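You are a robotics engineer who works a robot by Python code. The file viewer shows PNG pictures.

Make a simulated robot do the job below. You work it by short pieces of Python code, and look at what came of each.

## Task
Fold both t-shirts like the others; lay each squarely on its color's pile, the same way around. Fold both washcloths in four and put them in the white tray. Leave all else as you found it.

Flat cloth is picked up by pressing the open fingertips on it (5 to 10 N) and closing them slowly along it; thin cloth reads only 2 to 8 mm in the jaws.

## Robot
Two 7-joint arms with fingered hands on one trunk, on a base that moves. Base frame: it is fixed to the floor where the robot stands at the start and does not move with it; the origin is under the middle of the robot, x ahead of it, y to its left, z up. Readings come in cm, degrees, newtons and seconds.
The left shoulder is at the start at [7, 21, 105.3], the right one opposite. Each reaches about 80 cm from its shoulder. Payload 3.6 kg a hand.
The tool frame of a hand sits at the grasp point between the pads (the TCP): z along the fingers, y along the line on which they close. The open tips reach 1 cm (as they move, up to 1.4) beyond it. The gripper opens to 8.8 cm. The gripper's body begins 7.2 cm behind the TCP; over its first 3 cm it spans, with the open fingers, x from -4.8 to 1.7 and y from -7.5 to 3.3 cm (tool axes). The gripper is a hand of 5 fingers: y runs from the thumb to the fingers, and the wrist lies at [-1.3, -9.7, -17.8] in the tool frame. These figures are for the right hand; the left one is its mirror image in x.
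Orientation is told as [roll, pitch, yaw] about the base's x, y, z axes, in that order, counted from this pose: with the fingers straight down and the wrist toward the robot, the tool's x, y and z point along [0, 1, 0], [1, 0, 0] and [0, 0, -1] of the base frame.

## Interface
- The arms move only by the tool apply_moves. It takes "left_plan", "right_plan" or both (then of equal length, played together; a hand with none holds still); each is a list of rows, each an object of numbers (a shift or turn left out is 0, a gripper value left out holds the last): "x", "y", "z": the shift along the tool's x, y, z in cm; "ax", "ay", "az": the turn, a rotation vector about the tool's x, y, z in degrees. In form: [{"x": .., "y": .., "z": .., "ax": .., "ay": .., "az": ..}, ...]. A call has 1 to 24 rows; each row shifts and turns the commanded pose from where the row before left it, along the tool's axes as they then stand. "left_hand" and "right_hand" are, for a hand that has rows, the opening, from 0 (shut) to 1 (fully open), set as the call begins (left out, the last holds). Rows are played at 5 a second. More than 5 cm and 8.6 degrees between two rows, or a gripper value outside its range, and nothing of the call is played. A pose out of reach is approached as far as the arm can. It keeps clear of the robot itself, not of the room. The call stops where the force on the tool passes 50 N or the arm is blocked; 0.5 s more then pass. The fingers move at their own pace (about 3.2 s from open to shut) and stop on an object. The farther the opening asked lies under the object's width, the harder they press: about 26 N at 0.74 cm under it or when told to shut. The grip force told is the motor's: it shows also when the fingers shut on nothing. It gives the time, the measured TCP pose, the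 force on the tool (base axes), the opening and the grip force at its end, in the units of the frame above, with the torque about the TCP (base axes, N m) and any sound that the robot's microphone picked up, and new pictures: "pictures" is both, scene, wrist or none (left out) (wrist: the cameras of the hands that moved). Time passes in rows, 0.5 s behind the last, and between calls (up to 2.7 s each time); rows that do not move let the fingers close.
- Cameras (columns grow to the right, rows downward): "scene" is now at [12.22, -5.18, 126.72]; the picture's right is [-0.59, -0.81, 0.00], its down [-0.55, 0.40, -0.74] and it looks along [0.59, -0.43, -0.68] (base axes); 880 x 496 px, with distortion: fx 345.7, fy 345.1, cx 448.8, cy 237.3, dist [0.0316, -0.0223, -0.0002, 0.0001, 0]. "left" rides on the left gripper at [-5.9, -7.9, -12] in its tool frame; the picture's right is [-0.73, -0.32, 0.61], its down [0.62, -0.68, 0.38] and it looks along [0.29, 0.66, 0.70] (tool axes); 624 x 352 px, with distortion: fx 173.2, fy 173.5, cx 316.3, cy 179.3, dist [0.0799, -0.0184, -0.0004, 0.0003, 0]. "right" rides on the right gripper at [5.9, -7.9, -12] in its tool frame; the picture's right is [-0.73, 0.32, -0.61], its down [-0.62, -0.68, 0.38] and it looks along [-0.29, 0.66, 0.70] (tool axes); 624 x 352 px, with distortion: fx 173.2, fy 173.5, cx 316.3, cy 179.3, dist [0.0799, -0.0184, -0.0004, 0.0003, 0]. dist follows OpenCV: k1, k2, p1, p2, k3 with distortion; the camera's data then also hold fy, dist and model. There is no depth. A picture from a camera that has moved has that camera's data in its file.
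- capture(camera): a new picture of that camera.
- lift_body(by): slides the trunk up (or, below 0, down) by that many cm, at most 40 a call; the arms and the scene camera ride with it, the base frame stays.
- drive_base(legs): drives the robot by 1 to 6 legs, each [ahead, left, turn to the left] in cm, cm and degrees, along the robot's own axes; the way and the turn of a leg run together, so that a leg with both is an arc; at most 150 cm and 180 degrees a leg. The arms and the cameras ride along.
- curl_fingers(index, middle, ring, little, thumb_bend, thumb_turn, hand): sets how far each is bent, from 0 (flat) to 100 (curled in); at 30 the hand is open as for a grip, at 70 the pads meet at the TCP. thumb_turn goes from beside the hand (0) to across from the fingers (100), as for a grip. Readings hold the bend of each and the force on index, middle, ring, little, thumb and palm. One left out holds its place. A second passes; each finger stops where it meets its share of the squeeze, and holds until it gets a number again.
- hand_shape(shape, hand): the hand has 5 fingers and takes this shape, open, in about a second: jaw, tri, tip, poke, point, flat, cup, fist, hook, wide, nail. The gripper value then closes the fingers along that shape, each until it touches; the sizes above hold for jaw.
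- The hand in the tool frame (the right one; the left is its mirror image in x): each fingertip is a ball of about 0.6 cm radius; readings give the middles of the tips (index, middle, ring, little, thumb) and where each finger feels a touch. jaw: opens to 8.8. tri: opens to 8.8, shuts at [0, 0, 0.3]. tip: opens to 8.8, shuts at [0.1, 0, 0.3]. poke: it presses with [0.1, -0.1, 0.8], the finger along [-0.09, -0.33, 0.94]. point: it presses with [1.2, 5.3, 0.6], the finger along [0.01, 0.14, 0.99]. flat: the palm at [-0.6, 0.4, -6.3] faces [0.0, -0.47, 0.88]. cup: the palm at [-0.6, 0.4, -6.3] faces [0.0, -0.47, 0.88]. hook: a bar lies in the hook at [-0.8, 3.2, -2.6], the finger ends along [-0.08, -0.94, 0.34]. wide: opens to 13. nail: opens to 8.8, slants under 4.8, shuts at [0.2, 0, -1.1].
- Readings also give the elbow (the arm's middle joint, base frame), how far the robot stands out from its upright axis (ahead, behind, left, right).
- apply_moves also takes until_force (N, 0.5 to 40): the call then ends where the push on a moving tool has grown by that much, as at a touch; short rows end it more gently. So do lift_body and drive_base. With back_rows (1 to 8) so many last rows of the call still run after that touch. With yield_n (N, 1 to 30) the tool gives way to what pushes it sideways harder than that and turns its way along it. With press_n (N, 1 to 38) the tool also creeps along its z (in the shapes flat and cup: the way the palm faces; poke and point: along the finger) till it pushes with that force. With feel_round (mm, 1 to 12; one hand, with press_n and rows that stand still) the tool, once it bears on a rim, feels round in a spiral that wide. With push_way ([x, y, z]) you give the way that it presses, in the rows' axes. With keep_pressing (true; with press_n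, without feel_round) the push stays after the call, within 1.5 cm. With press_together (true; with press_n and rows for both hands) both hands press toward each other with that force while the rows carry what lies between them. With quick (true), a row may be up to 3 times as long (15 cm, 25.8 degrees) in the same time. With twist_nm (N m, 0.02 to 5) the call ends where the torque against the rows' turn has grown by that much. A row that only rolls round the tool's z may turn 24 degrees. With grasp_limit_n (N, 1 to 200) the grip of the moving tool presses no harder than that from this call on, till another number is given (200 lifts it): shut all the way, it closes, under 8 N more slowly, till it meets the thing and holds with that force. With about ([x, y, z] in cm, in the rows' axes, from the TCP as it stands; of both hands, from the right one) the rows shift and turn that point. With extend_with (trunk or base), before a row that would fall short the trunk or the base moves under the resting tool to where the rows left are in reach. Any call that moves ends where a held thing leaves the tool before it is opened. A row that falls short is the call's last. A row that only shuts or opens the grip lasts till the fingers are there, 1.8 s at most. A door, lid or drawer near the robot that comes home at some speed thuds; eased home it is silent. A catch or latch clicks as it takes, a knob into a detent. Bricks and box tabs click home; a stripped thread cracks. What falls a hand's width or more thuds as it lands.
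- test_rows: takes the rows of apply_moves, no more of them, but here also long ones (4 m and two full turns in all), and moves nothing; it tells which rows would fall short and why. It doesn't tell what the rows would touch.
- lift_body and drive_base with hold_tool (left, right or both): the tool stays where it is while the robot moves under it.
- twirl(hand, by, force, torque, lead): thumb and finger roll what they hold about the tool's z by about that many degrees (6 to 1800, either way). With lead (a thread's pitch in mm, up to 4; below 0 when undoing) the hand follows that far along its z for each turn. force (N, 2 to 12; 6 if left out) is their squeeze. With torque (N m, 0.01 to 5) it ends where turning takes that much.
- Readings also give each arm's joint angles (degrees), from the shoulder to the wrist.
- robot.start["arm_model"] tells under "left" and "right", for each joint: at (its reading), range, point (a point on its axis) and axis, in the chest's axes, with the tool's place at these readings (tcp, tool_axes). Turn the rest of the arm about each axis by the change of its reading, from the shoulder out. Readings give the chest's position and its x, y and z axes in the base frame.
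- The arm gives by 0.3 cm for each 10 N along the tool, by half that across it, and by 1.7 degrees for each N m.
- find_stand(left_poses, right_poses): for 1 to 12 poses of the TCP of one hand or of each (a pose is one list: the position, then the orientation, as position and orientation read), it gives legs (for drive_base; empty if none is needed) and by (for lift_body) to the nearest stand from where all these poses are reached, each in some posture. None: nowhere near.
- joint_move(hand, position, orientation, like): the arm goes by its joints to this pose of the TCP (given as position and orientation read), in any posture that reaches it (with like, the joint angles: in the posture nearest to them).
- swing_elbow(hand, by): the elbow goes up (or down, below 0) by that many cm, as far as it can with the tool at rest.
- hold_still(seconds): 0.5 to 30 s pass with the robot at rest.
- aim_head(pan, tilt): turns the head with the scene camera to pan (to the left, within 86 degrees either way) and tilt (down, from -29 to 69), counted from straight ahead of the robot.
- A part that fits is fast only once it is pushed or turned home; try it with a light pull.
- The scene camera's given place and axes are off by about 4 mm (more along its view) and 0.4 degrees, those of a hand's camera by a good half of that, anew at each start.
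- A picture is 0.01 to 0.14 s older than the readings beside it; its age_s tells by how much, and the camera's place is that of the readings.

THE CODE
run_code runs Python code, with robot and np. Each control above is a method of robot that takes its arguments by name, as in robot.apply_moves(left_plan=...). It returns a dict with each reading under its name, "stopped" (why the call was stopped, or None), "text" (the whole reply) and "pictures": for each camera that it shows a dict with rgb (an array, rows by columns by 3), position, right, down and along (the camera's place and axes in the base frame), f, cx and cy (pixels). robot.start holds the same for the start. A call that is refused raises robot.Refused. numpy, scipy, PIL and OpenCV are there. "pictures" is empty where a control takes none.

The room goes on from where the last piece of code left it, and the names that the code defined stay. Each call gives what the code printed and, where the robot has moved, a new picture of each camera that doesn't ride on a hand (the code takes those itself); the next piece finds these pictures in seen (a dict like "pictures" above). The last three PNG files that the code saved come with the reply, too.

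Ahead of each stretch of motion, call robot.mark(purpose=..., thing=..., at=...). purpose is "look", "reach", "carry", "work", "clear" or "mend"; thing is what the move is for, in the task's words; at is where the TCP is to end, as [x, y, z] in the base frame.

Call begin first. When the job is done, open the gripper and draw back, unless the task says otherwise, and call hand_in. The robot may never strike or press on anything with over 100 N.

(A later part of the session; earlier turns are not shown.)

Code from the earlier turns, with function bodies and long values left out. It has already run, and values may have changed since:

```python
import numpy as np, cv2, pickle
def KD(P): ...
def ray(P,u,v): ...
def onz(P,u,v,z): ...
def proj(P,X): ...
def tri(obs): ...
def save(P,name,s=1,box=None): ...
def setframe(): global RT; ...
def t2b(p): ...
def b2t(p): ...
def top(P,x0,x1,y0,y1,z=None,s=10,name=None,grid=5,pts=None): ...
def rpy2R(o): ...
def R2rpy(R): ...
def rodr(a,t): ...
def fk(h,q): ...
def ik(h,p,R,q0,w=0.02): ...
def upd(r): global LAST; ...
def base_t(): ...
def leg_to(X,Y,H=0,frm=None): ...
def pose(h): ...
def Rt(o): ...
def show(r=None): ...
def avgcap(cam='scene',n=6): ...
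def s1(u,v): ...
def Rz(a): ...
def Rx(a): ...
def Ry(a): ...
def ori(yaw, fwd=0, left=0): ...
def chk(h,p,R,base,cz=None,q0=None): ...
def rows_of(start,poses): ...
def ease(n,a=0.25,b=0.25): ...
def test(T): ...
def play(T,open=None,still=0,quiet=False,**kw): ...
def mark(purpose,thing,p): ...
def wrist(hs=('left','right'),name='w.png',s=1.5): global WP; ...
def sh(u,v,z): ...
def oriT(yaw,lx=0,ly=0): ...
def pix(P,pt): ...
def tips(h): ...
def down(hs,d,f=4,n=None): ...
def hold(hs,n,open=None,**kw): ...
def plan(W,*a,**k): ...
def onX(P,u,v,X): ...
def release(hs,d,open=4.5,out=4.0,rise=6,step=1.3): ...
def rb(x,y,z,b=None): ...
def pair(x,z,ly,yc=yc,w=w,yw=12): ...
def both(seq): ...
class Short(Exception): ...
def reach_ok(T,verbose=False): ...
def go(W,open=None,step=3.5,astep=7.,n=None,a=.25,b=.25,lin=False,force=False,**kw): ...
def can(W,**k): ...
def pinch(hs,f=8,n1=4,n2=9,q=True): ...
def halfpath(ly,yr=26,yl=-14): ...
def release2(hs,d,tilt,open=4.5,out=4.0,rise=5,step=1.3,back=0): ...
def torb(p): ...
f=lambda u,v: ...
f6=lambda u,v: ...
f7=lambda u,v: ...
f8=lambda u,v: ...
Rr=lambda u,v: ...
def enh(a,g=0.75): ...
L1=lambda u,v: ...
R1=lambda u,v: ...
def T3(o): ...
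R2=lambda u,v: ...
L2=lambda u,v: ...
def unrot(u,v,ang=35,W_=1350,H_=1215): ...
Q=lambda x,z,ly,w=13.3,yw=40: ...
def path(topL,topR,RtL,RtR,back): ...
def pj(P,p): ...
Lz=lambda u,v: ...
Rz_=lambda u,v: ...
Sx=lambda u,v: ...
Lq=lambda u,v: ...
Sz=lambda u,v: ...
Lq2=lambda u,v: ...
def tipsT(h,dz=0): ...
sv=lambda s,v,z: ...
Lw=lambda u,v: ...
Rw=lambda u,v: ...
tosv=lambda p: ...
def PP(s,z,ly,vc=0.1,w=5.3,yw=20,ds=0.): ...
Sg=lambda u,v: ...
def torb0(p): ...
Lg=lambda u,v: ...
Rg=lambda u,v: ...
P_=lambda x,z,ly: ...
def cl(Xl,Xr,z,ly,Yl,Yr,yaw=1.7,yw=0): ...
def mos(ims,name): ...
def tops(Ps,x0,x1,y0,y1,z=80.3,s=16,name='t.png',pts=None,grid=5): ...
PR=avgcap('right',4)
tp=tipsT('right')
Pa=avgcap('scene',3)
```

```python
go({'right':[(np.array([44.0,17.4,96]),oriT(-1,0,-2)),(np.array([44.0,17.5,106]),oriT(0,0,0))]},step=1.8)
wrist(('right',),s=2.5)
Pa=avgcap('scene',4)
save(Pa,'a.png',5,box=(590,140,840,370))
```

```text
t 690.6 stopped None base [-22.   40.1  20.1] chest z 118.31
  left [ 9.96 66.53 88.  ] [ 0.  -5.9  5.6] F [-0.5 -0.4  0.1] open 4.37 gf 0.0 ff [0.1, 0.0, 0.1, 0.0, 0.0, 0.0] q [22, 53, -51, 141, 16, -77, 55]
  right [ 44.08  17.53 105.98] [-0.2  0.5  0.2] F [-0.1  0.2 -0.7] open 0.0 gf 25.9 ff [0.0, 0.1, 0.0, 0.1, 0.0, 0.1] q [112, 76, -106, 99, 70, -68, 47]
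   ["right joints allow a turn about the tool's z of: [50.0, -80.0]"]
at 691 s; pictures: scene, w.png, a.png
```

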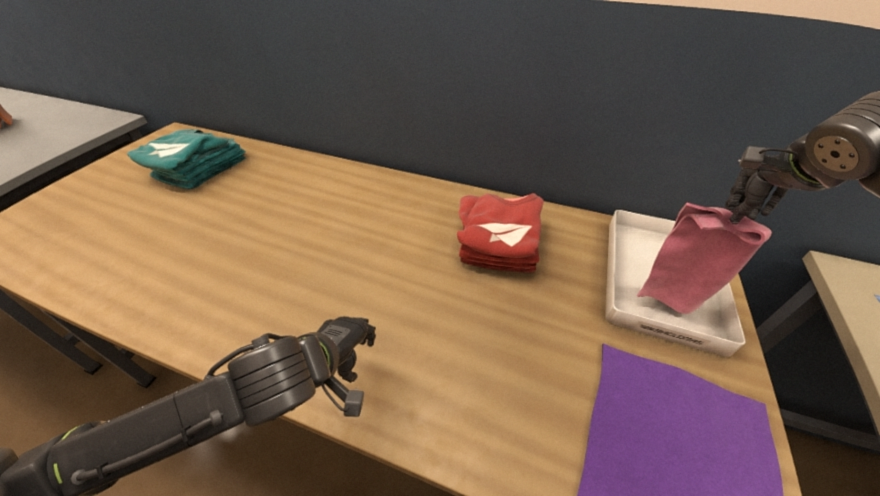

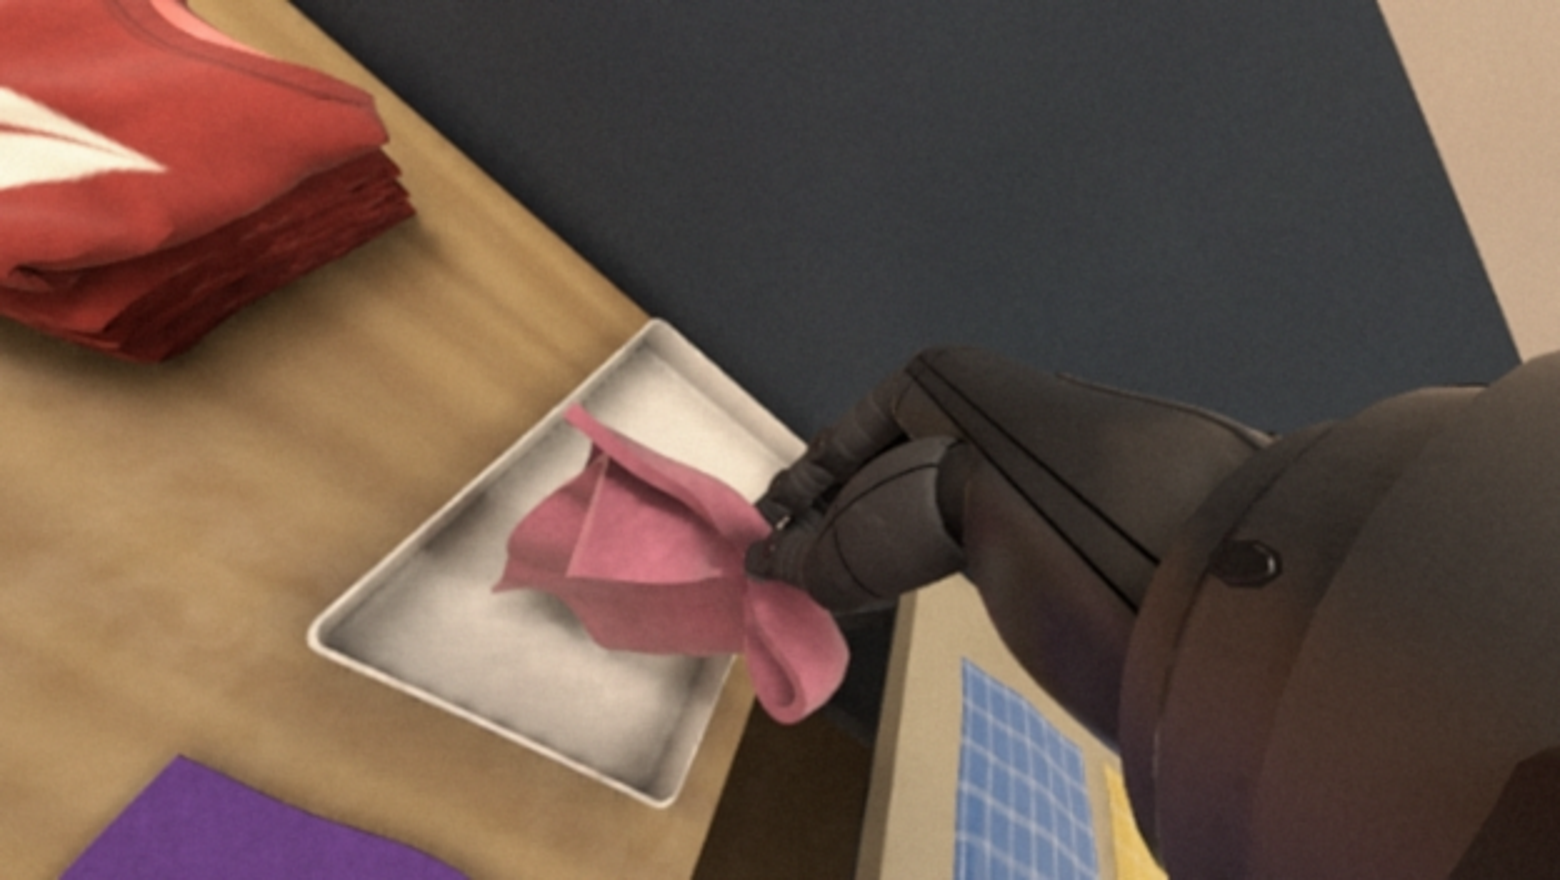

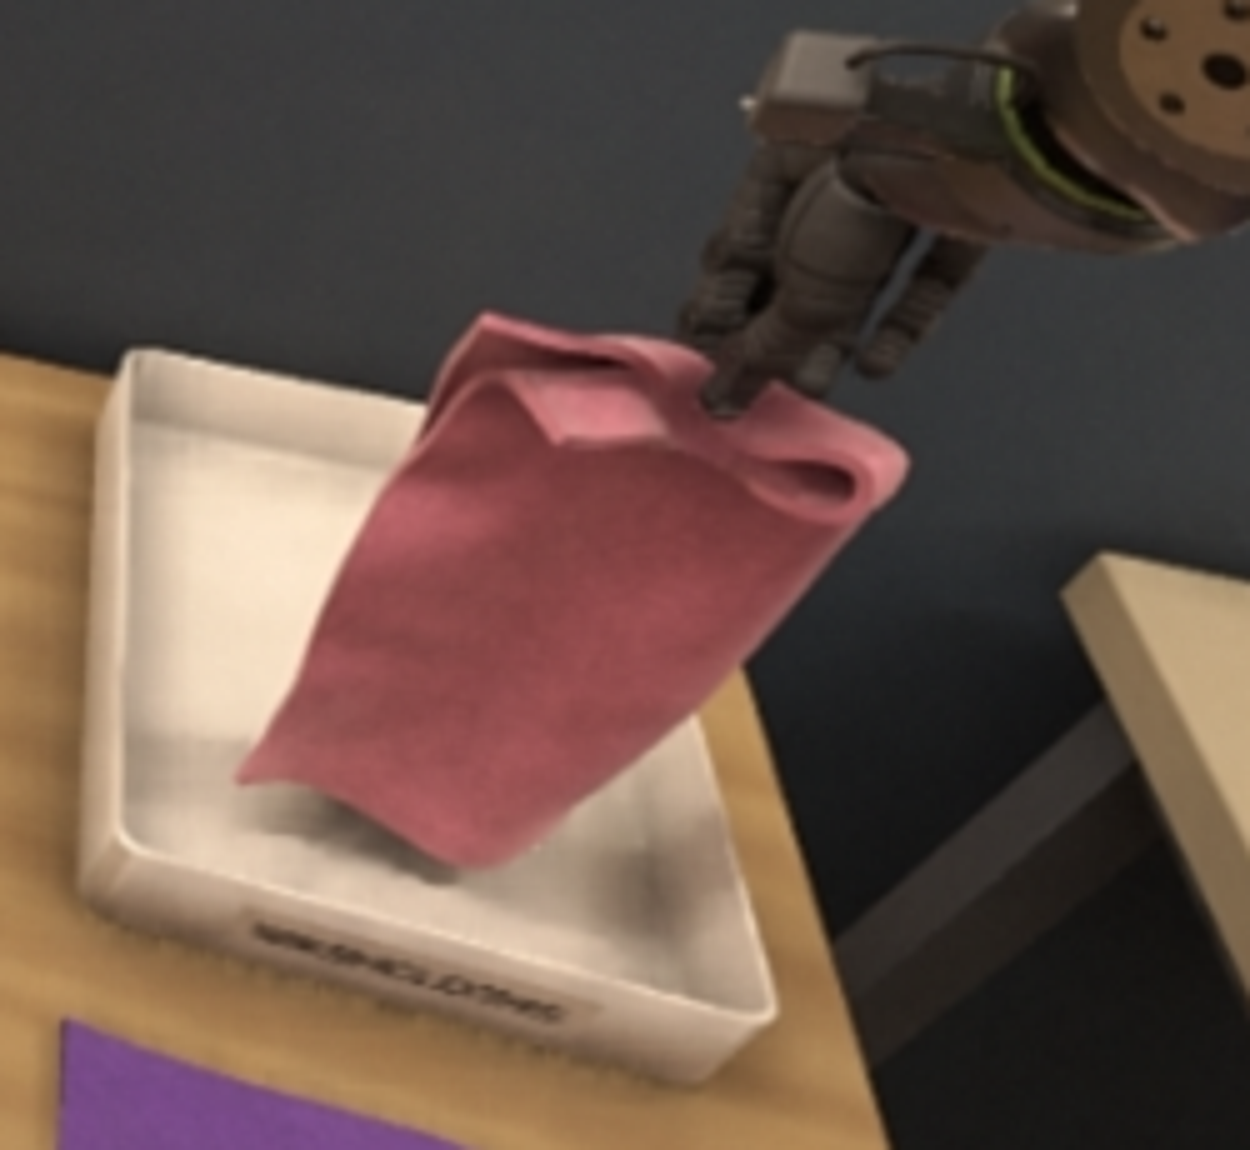

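```python
mark('mend','pink washcloth',(63.5,17.2,94))
W={'right':[(np.array([44.0,17.3,103.8]),oriT(0,0,2)),(np.array([48,17.2,102.4]),oriT(0,0,4)),(np.array([55,17.2,101.6]),oriT(0,0,8)),(np.array([59.5,17.2,99.8]),oriT(0,0,11))]}
go(W,step=1.3,b=.12)
wrist(('right',),s=2.5)
Pa=avgcap('scene',4)
save(Pa,'a.png',5,box=(580,130,830,360))
```

```text
t 695.1 stopped None base [-22.   40.1  20.1] chest z 118.15
  left [ 9.96 66.54 88.  ] [ 0.  -5.9  5.6] F [-0.3 -0.1  0.1] open 4.37 gf 0.1 ff [0.0, 0.0, 0.0, 0.0, 0.0, 0.1] q [22, 53, -51, 141, 16, -77, 55]
  right [59.55 17.18 99.86] [  0.2 -11.1   0.1] F [ 0.7  1.  -0.2] open 0.0 gf 26.3 ff [0.0, 0.1, 0.0, 0.0, 0.0, 0.0] q [97, 55, -108, 58, 73, -38, 37]
   ["right joints allow a turn about the tool's z of: [70.0, -10.0]"]
at 695 s; pictures: scene, w.png, a.png
```

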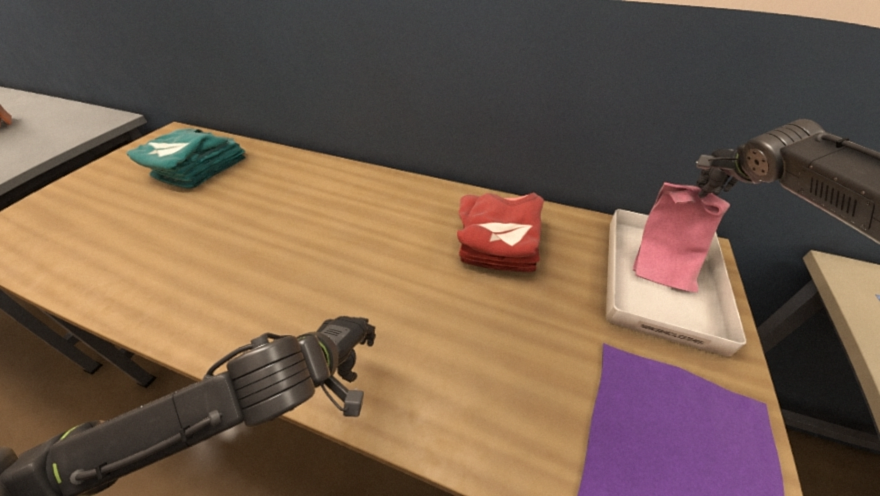

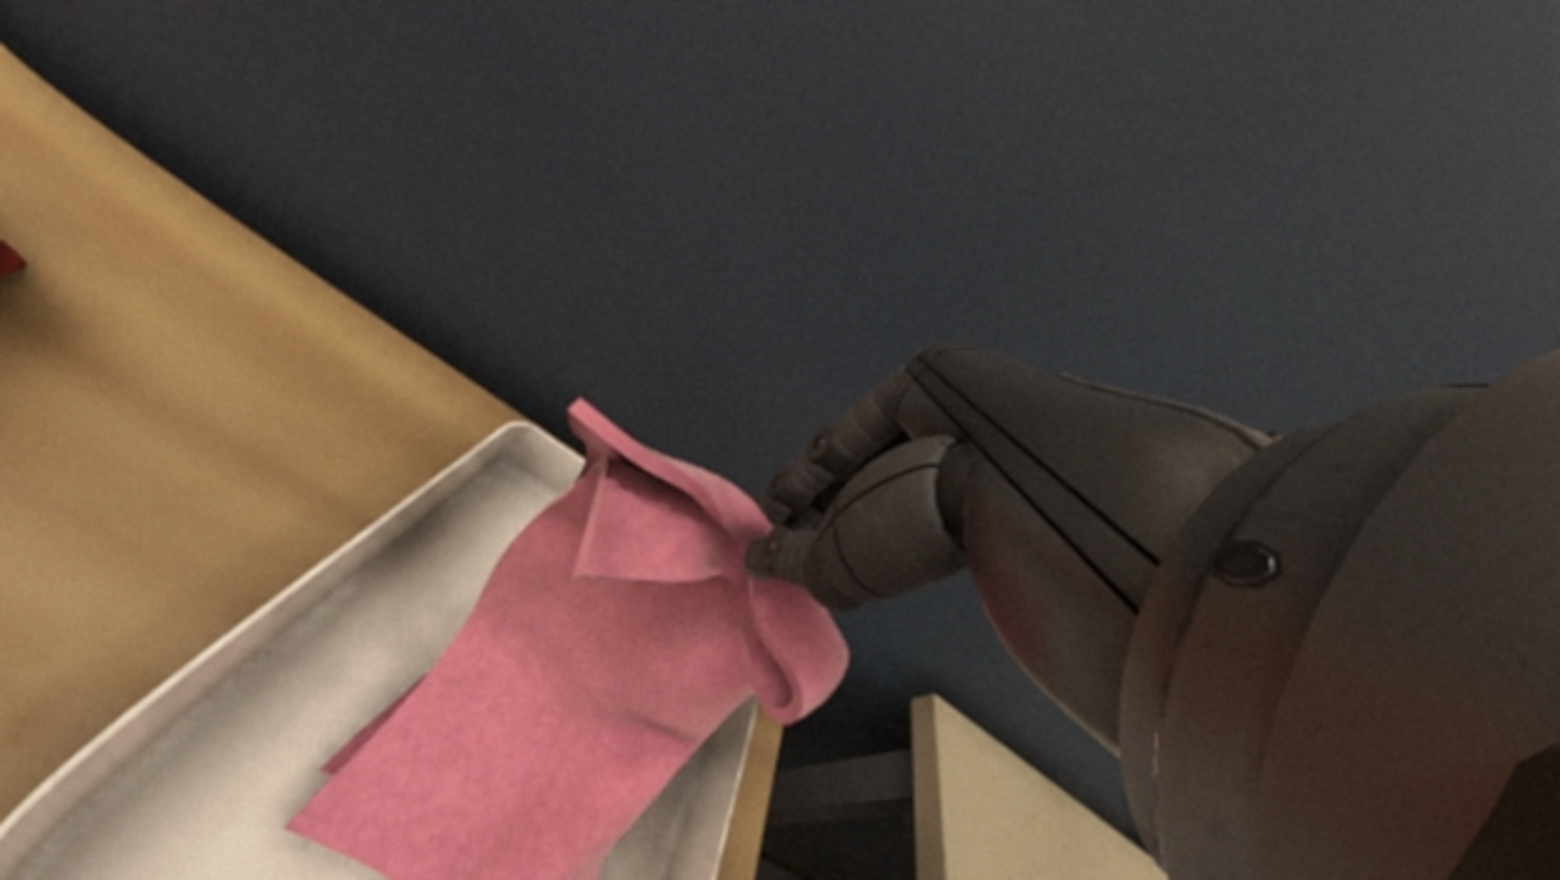

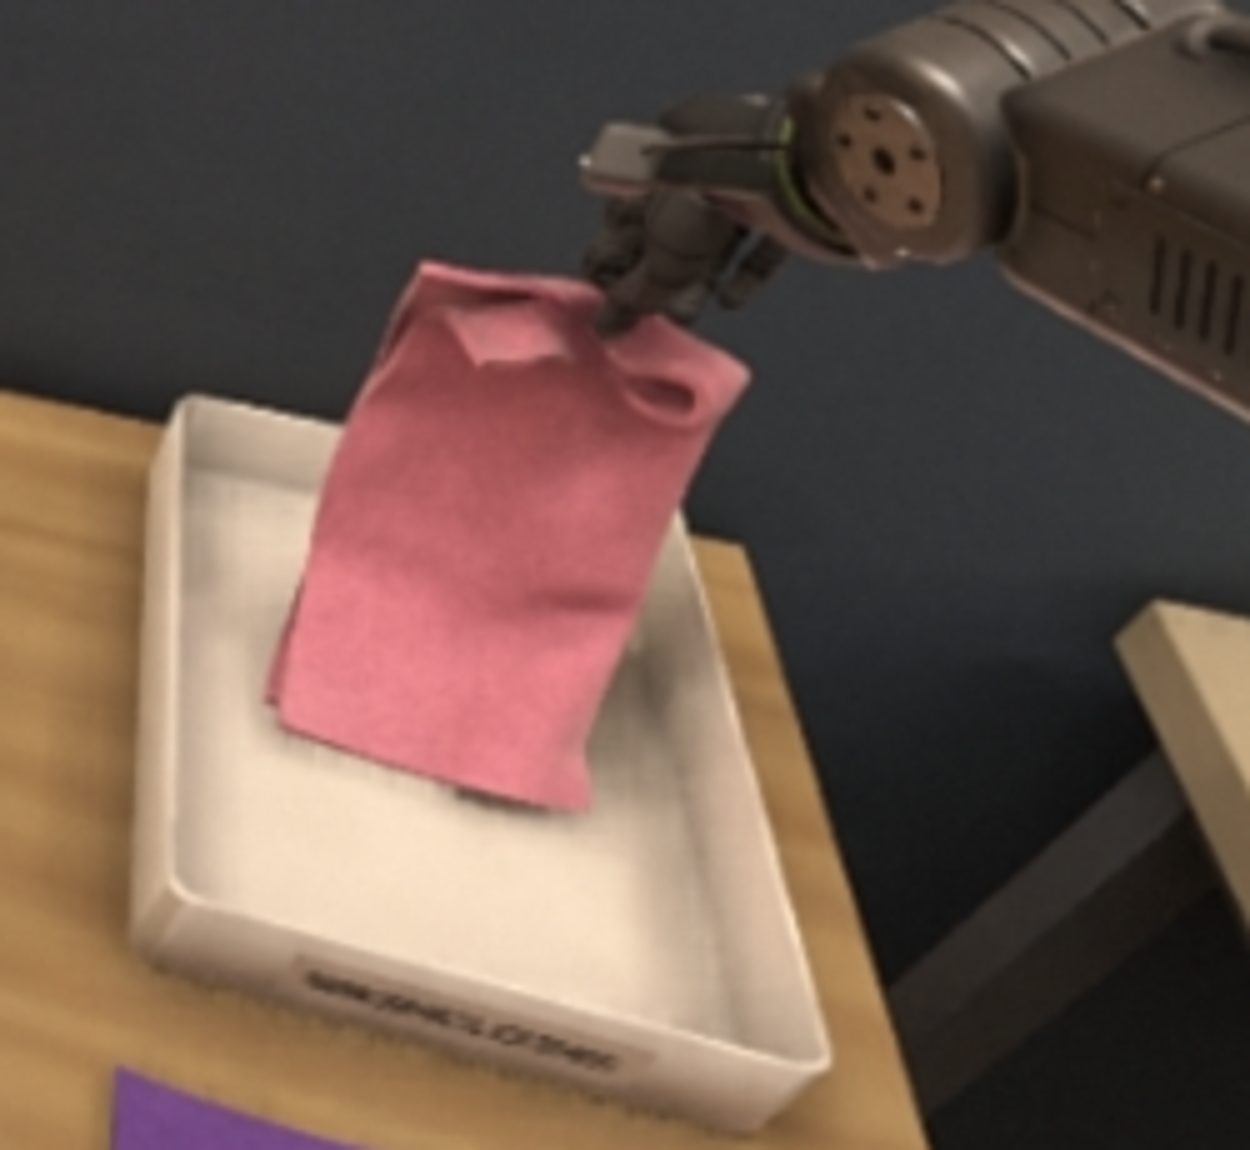

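```python
PR=avgcap('right',4)
tops([PR,Pa],40,70,5,32,z=81.2,s=22,grid=2)
```

```text
at 695 s; pictures: t.png
```

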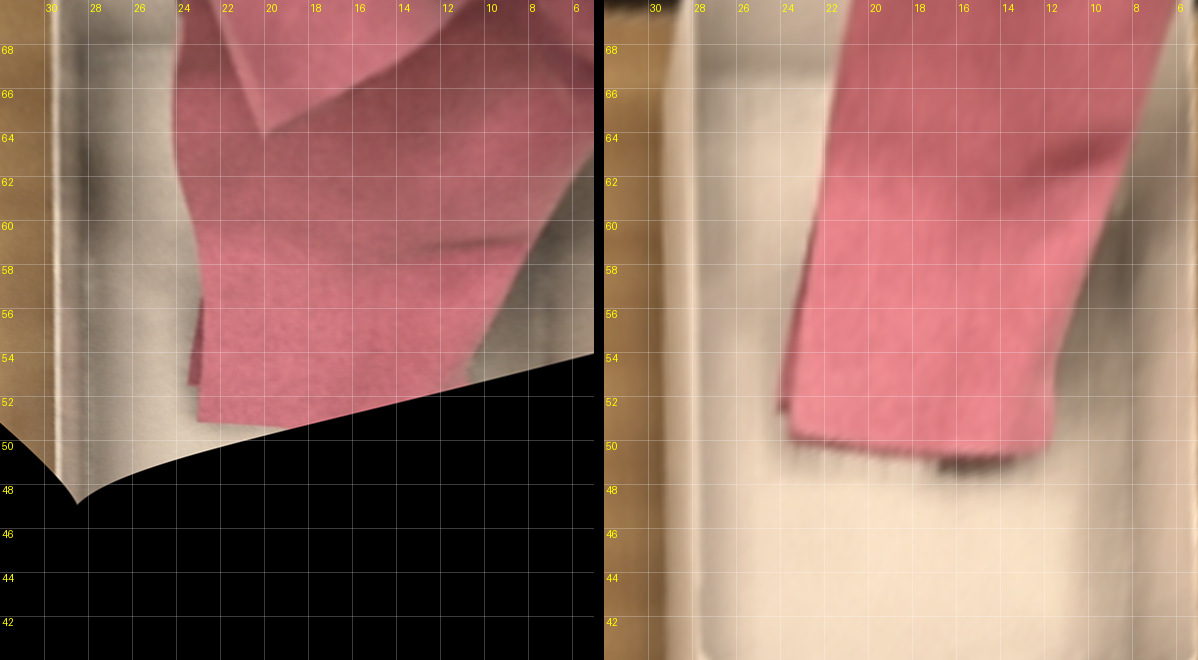

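```python
W={'right':[(np.array([62.6,17.8,99.8]),oriT(0,0,14)),(np.array([64.6,17.8,97.0]),oriT(0,0,18)),(np.array([64.8,17.8,93.]),oriT(0,0,22)),(np.array([63.2,17.8,89.5]),oriT(0,0,24))]}
print(can(W,step=1.2))
go(W,step=1.2,a=.12,b=.12)
wrist(('right',),s=2.5)
Pa=avgcap('scene',4)
save(Pa,'a.png',5,box=(580,130,830,360))
PR=avgcap('right',4)
tops([PR,Pa],40,70,5,32,z=81.2,s=22,grid=2)
```

```text
15 rows: every row is in reach
True
t 698.4 stopped None base [-22.   40.1  20.2] chest z 118.28
  left [ 9.95 66.54 88.  ] [-0.1 -5.9  5.6] F [-0.3 -0.1  0. ] open 4.37 gf 0.1 ff [0.0, 0.1, 0.0, 0.0, 0.0, 0.0] q [22, 53, -51, 141, 16, -77, 55]
  right [63.3  17.79 89.56] [ -0.  -24.1  -0.4] F [1.4 0.9 0.3] open 0.0 gf 26.5 ff [0.1, 0.0, 0.0, 0.0, 0.0, 0.0] q [78, 45, -106, 42, 39, -16, 71]
   ["right joints allow a turn about the tool's z of: [50.0, 0.0]"]
at 698 s; pictures: scene, w.png, a.png, t.png
```

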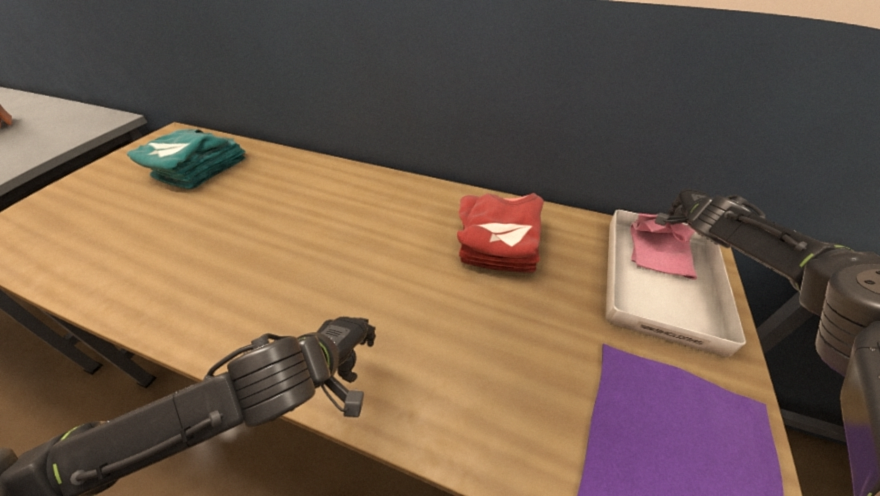

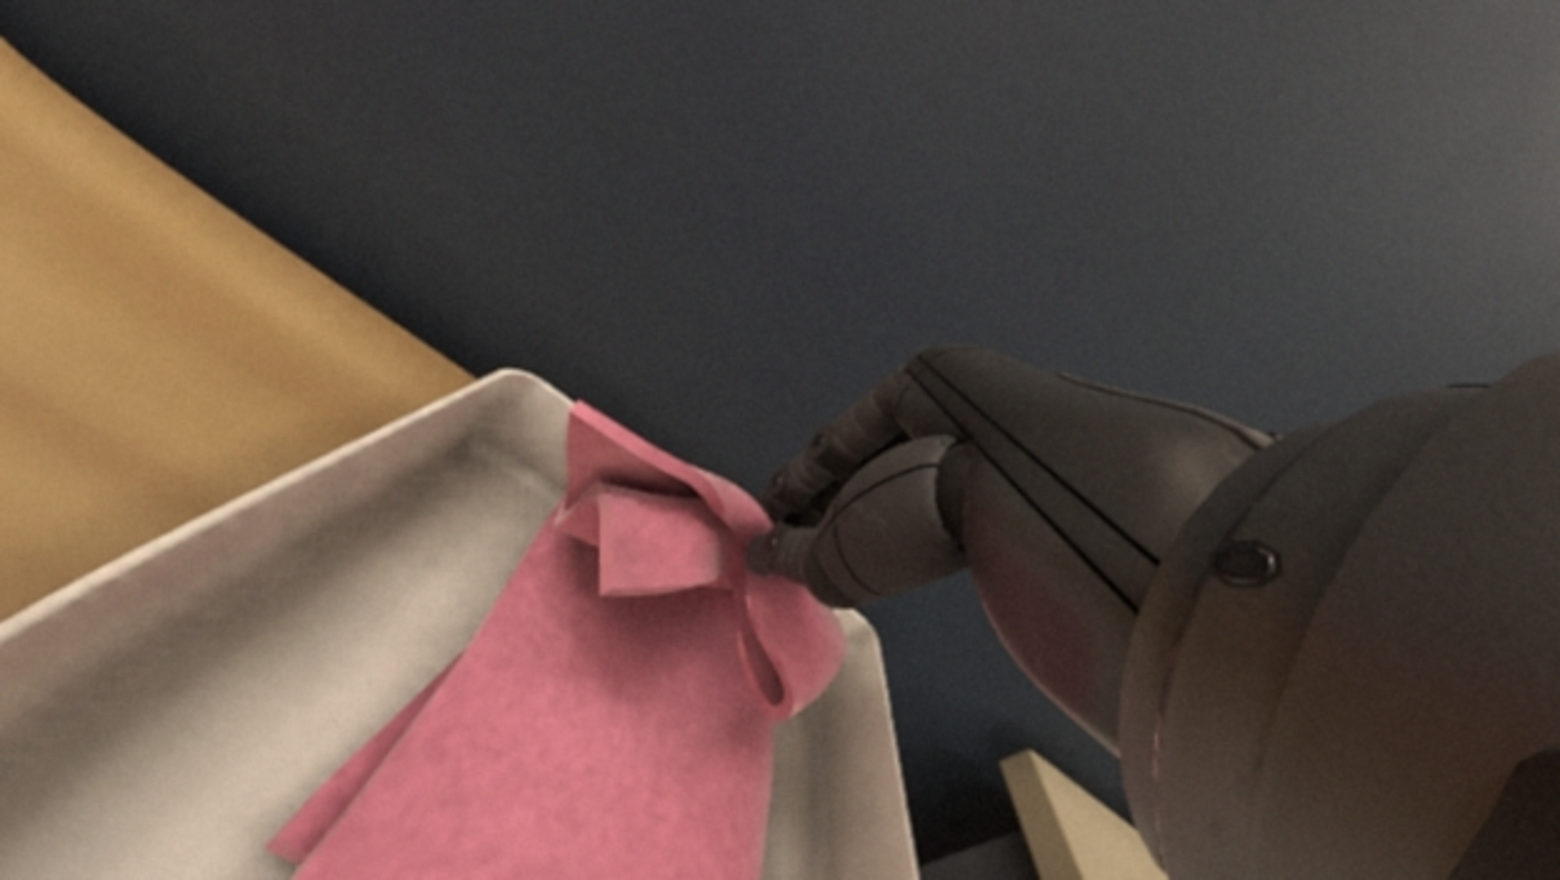

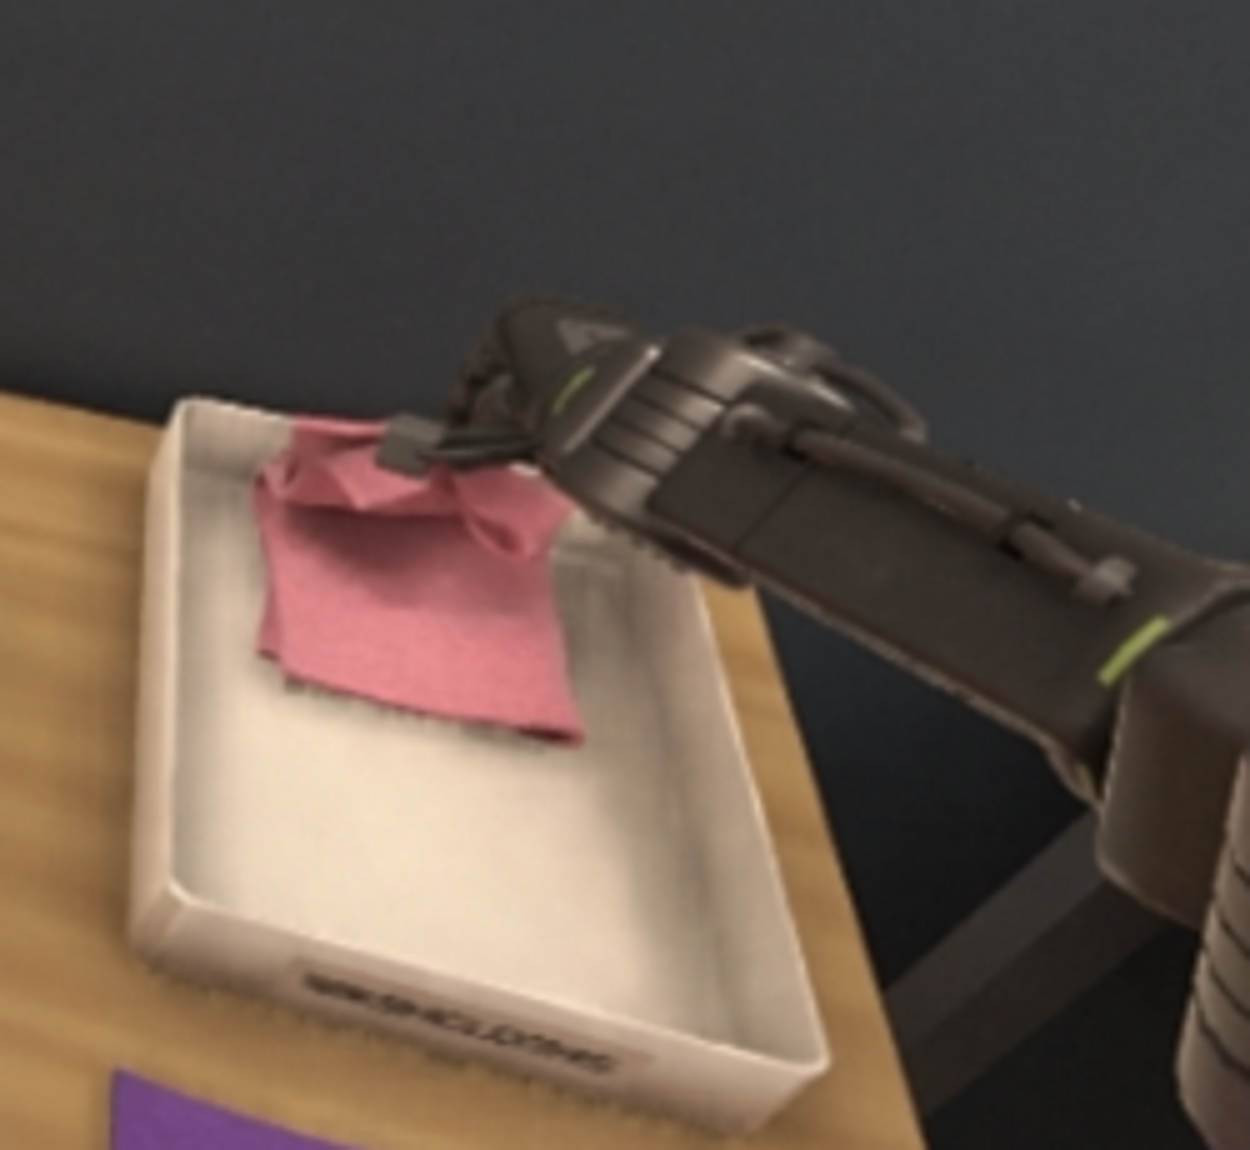

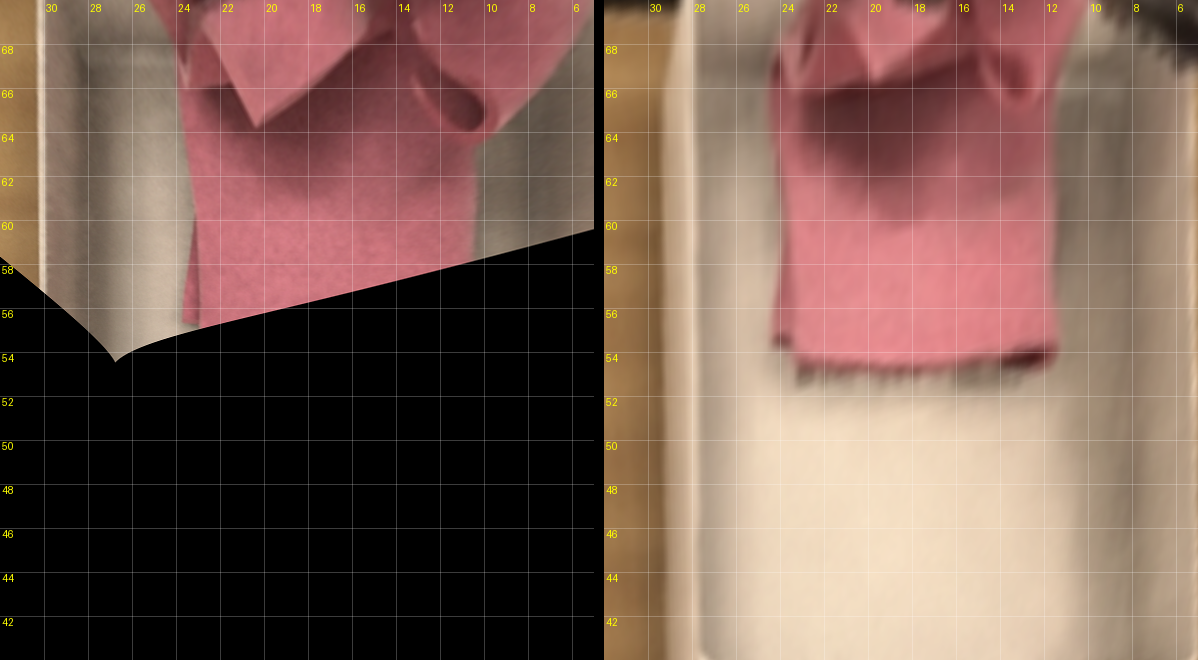

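```python
W={'right':[(np.array([60.5,17.6,88.4]),oriT(0,0,14)),(np.array([57.8,17.4,86.4]),oriT(0,0,4))]}
go(W,step=.9,astep=4,a=.12,b=.2)
wrist(('right',),s=2.5)
Pa=avgcap('scene',4)
save(Pa,'a.png',7,box=(590,170,770,320))
PR=avgcap('right',4)
tops([PR,Pa],46,72,5,32,z=81.4,s=24,grid=2)
```

```text
t 700.7 stopped None base [-22.   40.1  20.1] chest z 118.28
  left [ 9.95 66.54 88.  ] [-0.1 -5.9  5.6] F [-0.3 -0.5  0.4] open 4.37 gf 0.0 ff [0.0, 0.0, 0.0, 0.0, 0.1, 0.0] q [22, 53, -51, 141, 16, -77, 55]
  right [57.79 17.39 86.4 ] [ 0.3 -4.1  0.2] F [ 0.5  0.7 -0.3] open 0.0 gf 26.1 ff [0.1, 0.0, 0.0, 0.1, 0.0, 0.1] q [83, 48, -112, 47, 83, -29, 33]
   ["right joints allow a turn about the tool's z of: [50.0, 0.0]"]
at 701 s; pictures: scene, w.png, a.png, t.png
```

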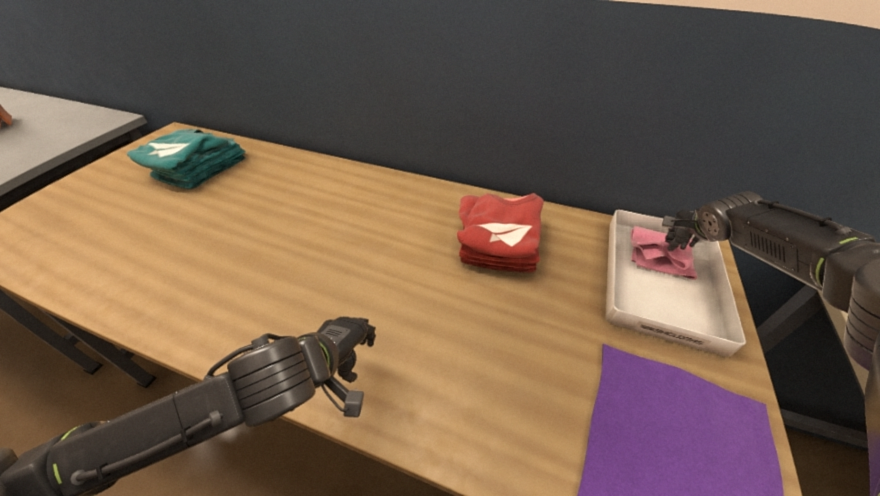

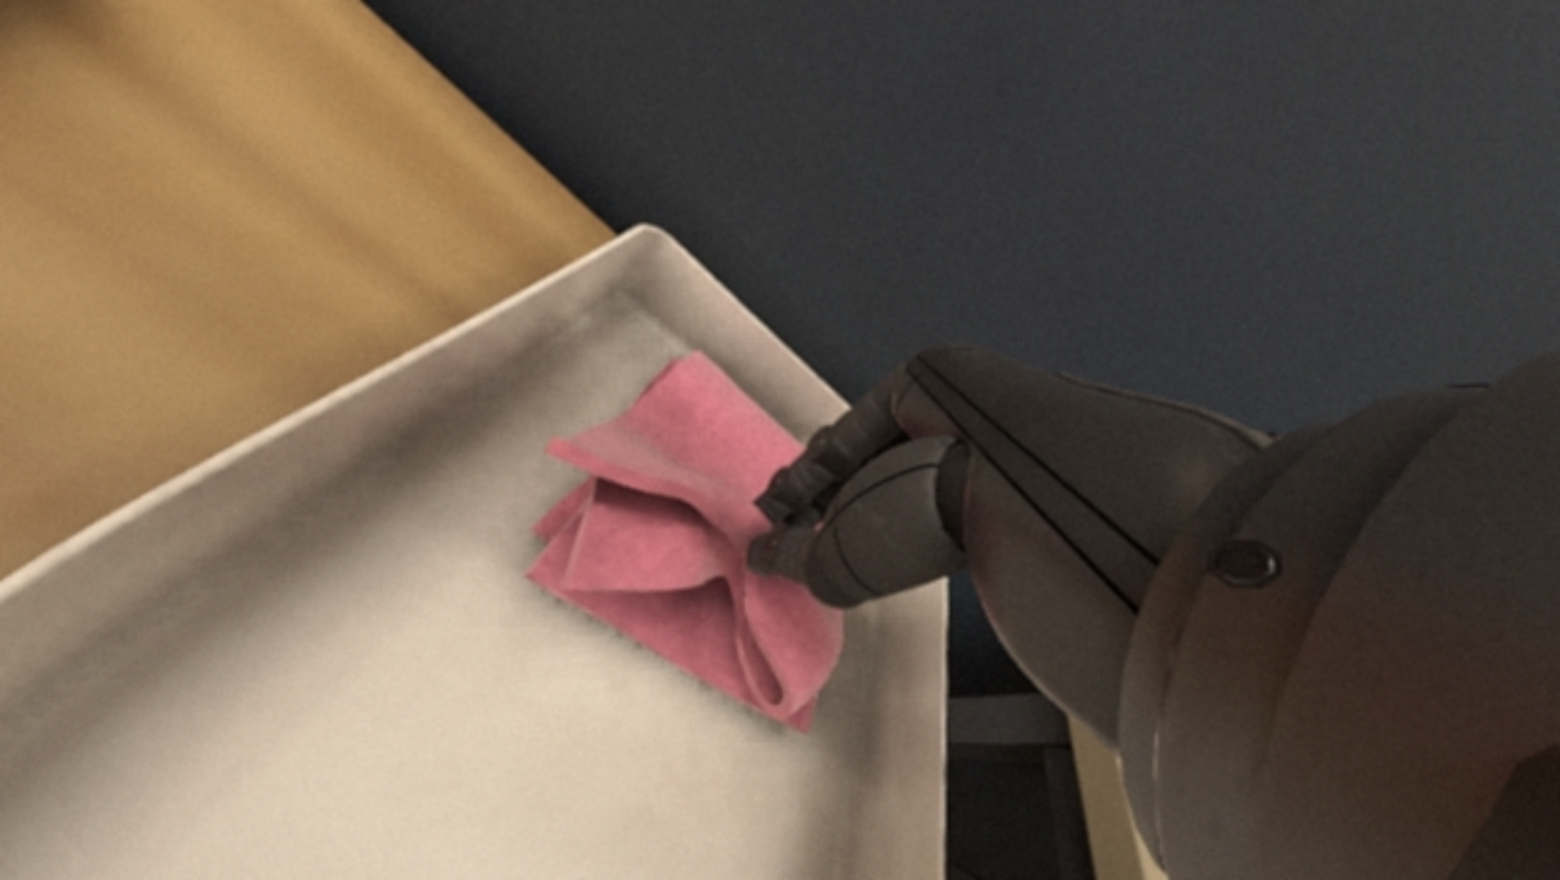

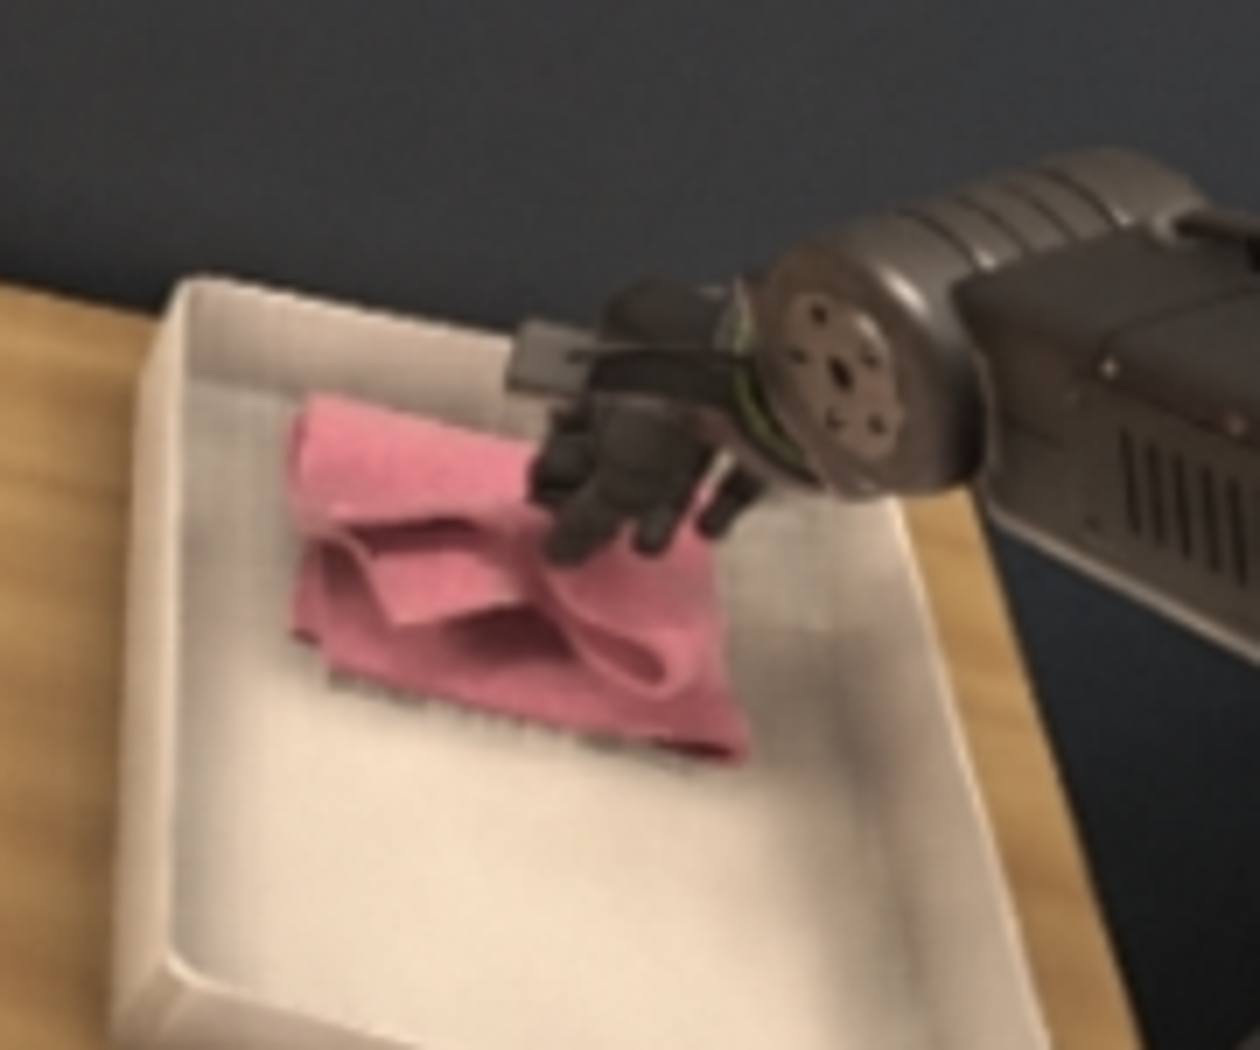

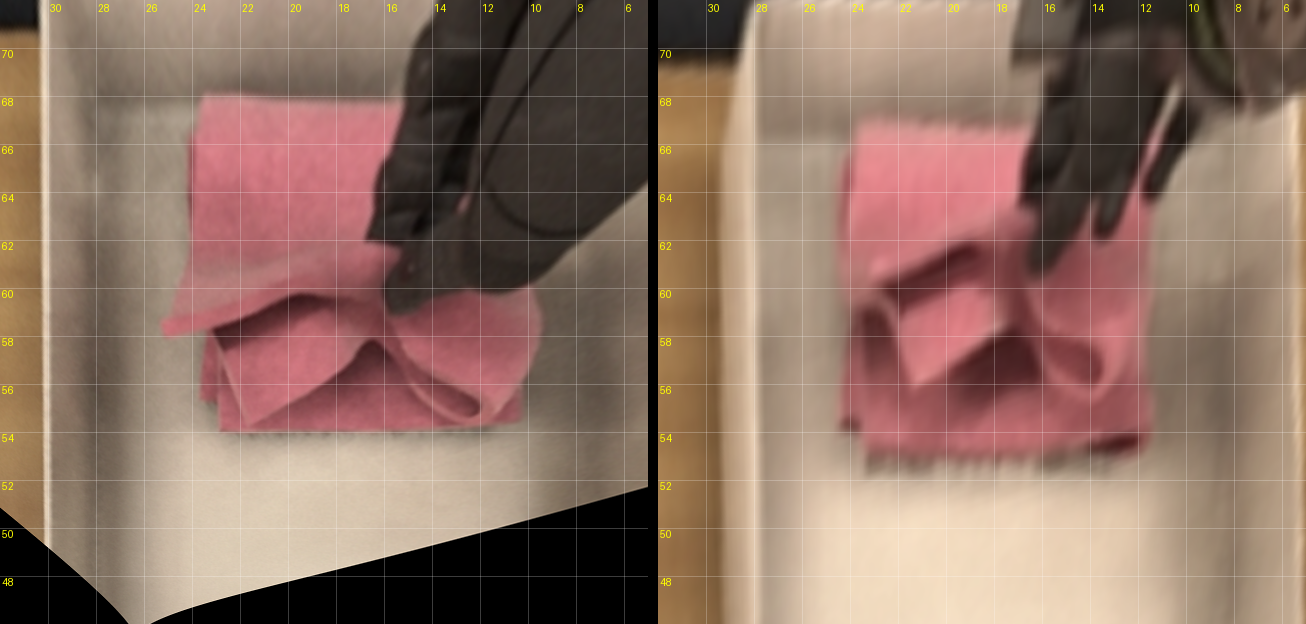

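```python
go({'right':[(np.array([57.7,17.4,84.1]),oriT(0,0,4))]},step=.7,quiet=True,b=.1)
mark('clear','pink washcloth',(48,16,93))
W={'right':[(np.array([57.5,17.4,84.2]),oriT(0,0,4)),(np.array([56.3,17.4,84.3]),oriT(0,0,4)),(np.array([54,17.3,85.2]),oriT(0,0,4)),(np.array([49,16.0,92]),oriT(0,0,4))]}
go(W,open=3.4,step=.9,a=.55,b=.12)
wrist(('right',),s=2.5)
Pa=avgcap('scene',4)
save(Pa,'a.png',7,box=(590,170,770,320))
PR=avgcap('right',4)
tops([PR,Pa],46,72,5,32,z=82,s=24,grid=2)
```

```text
t 705.9 stopped None base [-22.   40.1  20.1] chest z 118.32
  left [ 9.96 66.53 88.  ] [-0.1 -5.9  5.6] F [-0.3 -0.4 -0.1] open 4.37 gf 0.0 ff [0.0, 0.1, 0.0, 0.0, 0.1, 0.0] q [22, 53, -51, 141, 16, -77, 55]
  right [48.91 16.03 91.96] [-0.3 -3.7 -0.3] F [ 0.4  0.4 -0.5] open 3.44 gf 0.1 ff [0.1, 0.0, 0.0, 0.0, 0.0, 0.1] q [98, 69, -117, 86, 58, -42, 57]
   ["right joints allow a turn about the tool's z of: [90.0, -20.0]"]
at 706 s; pictures: scene, w.png, a.png, t.png
```

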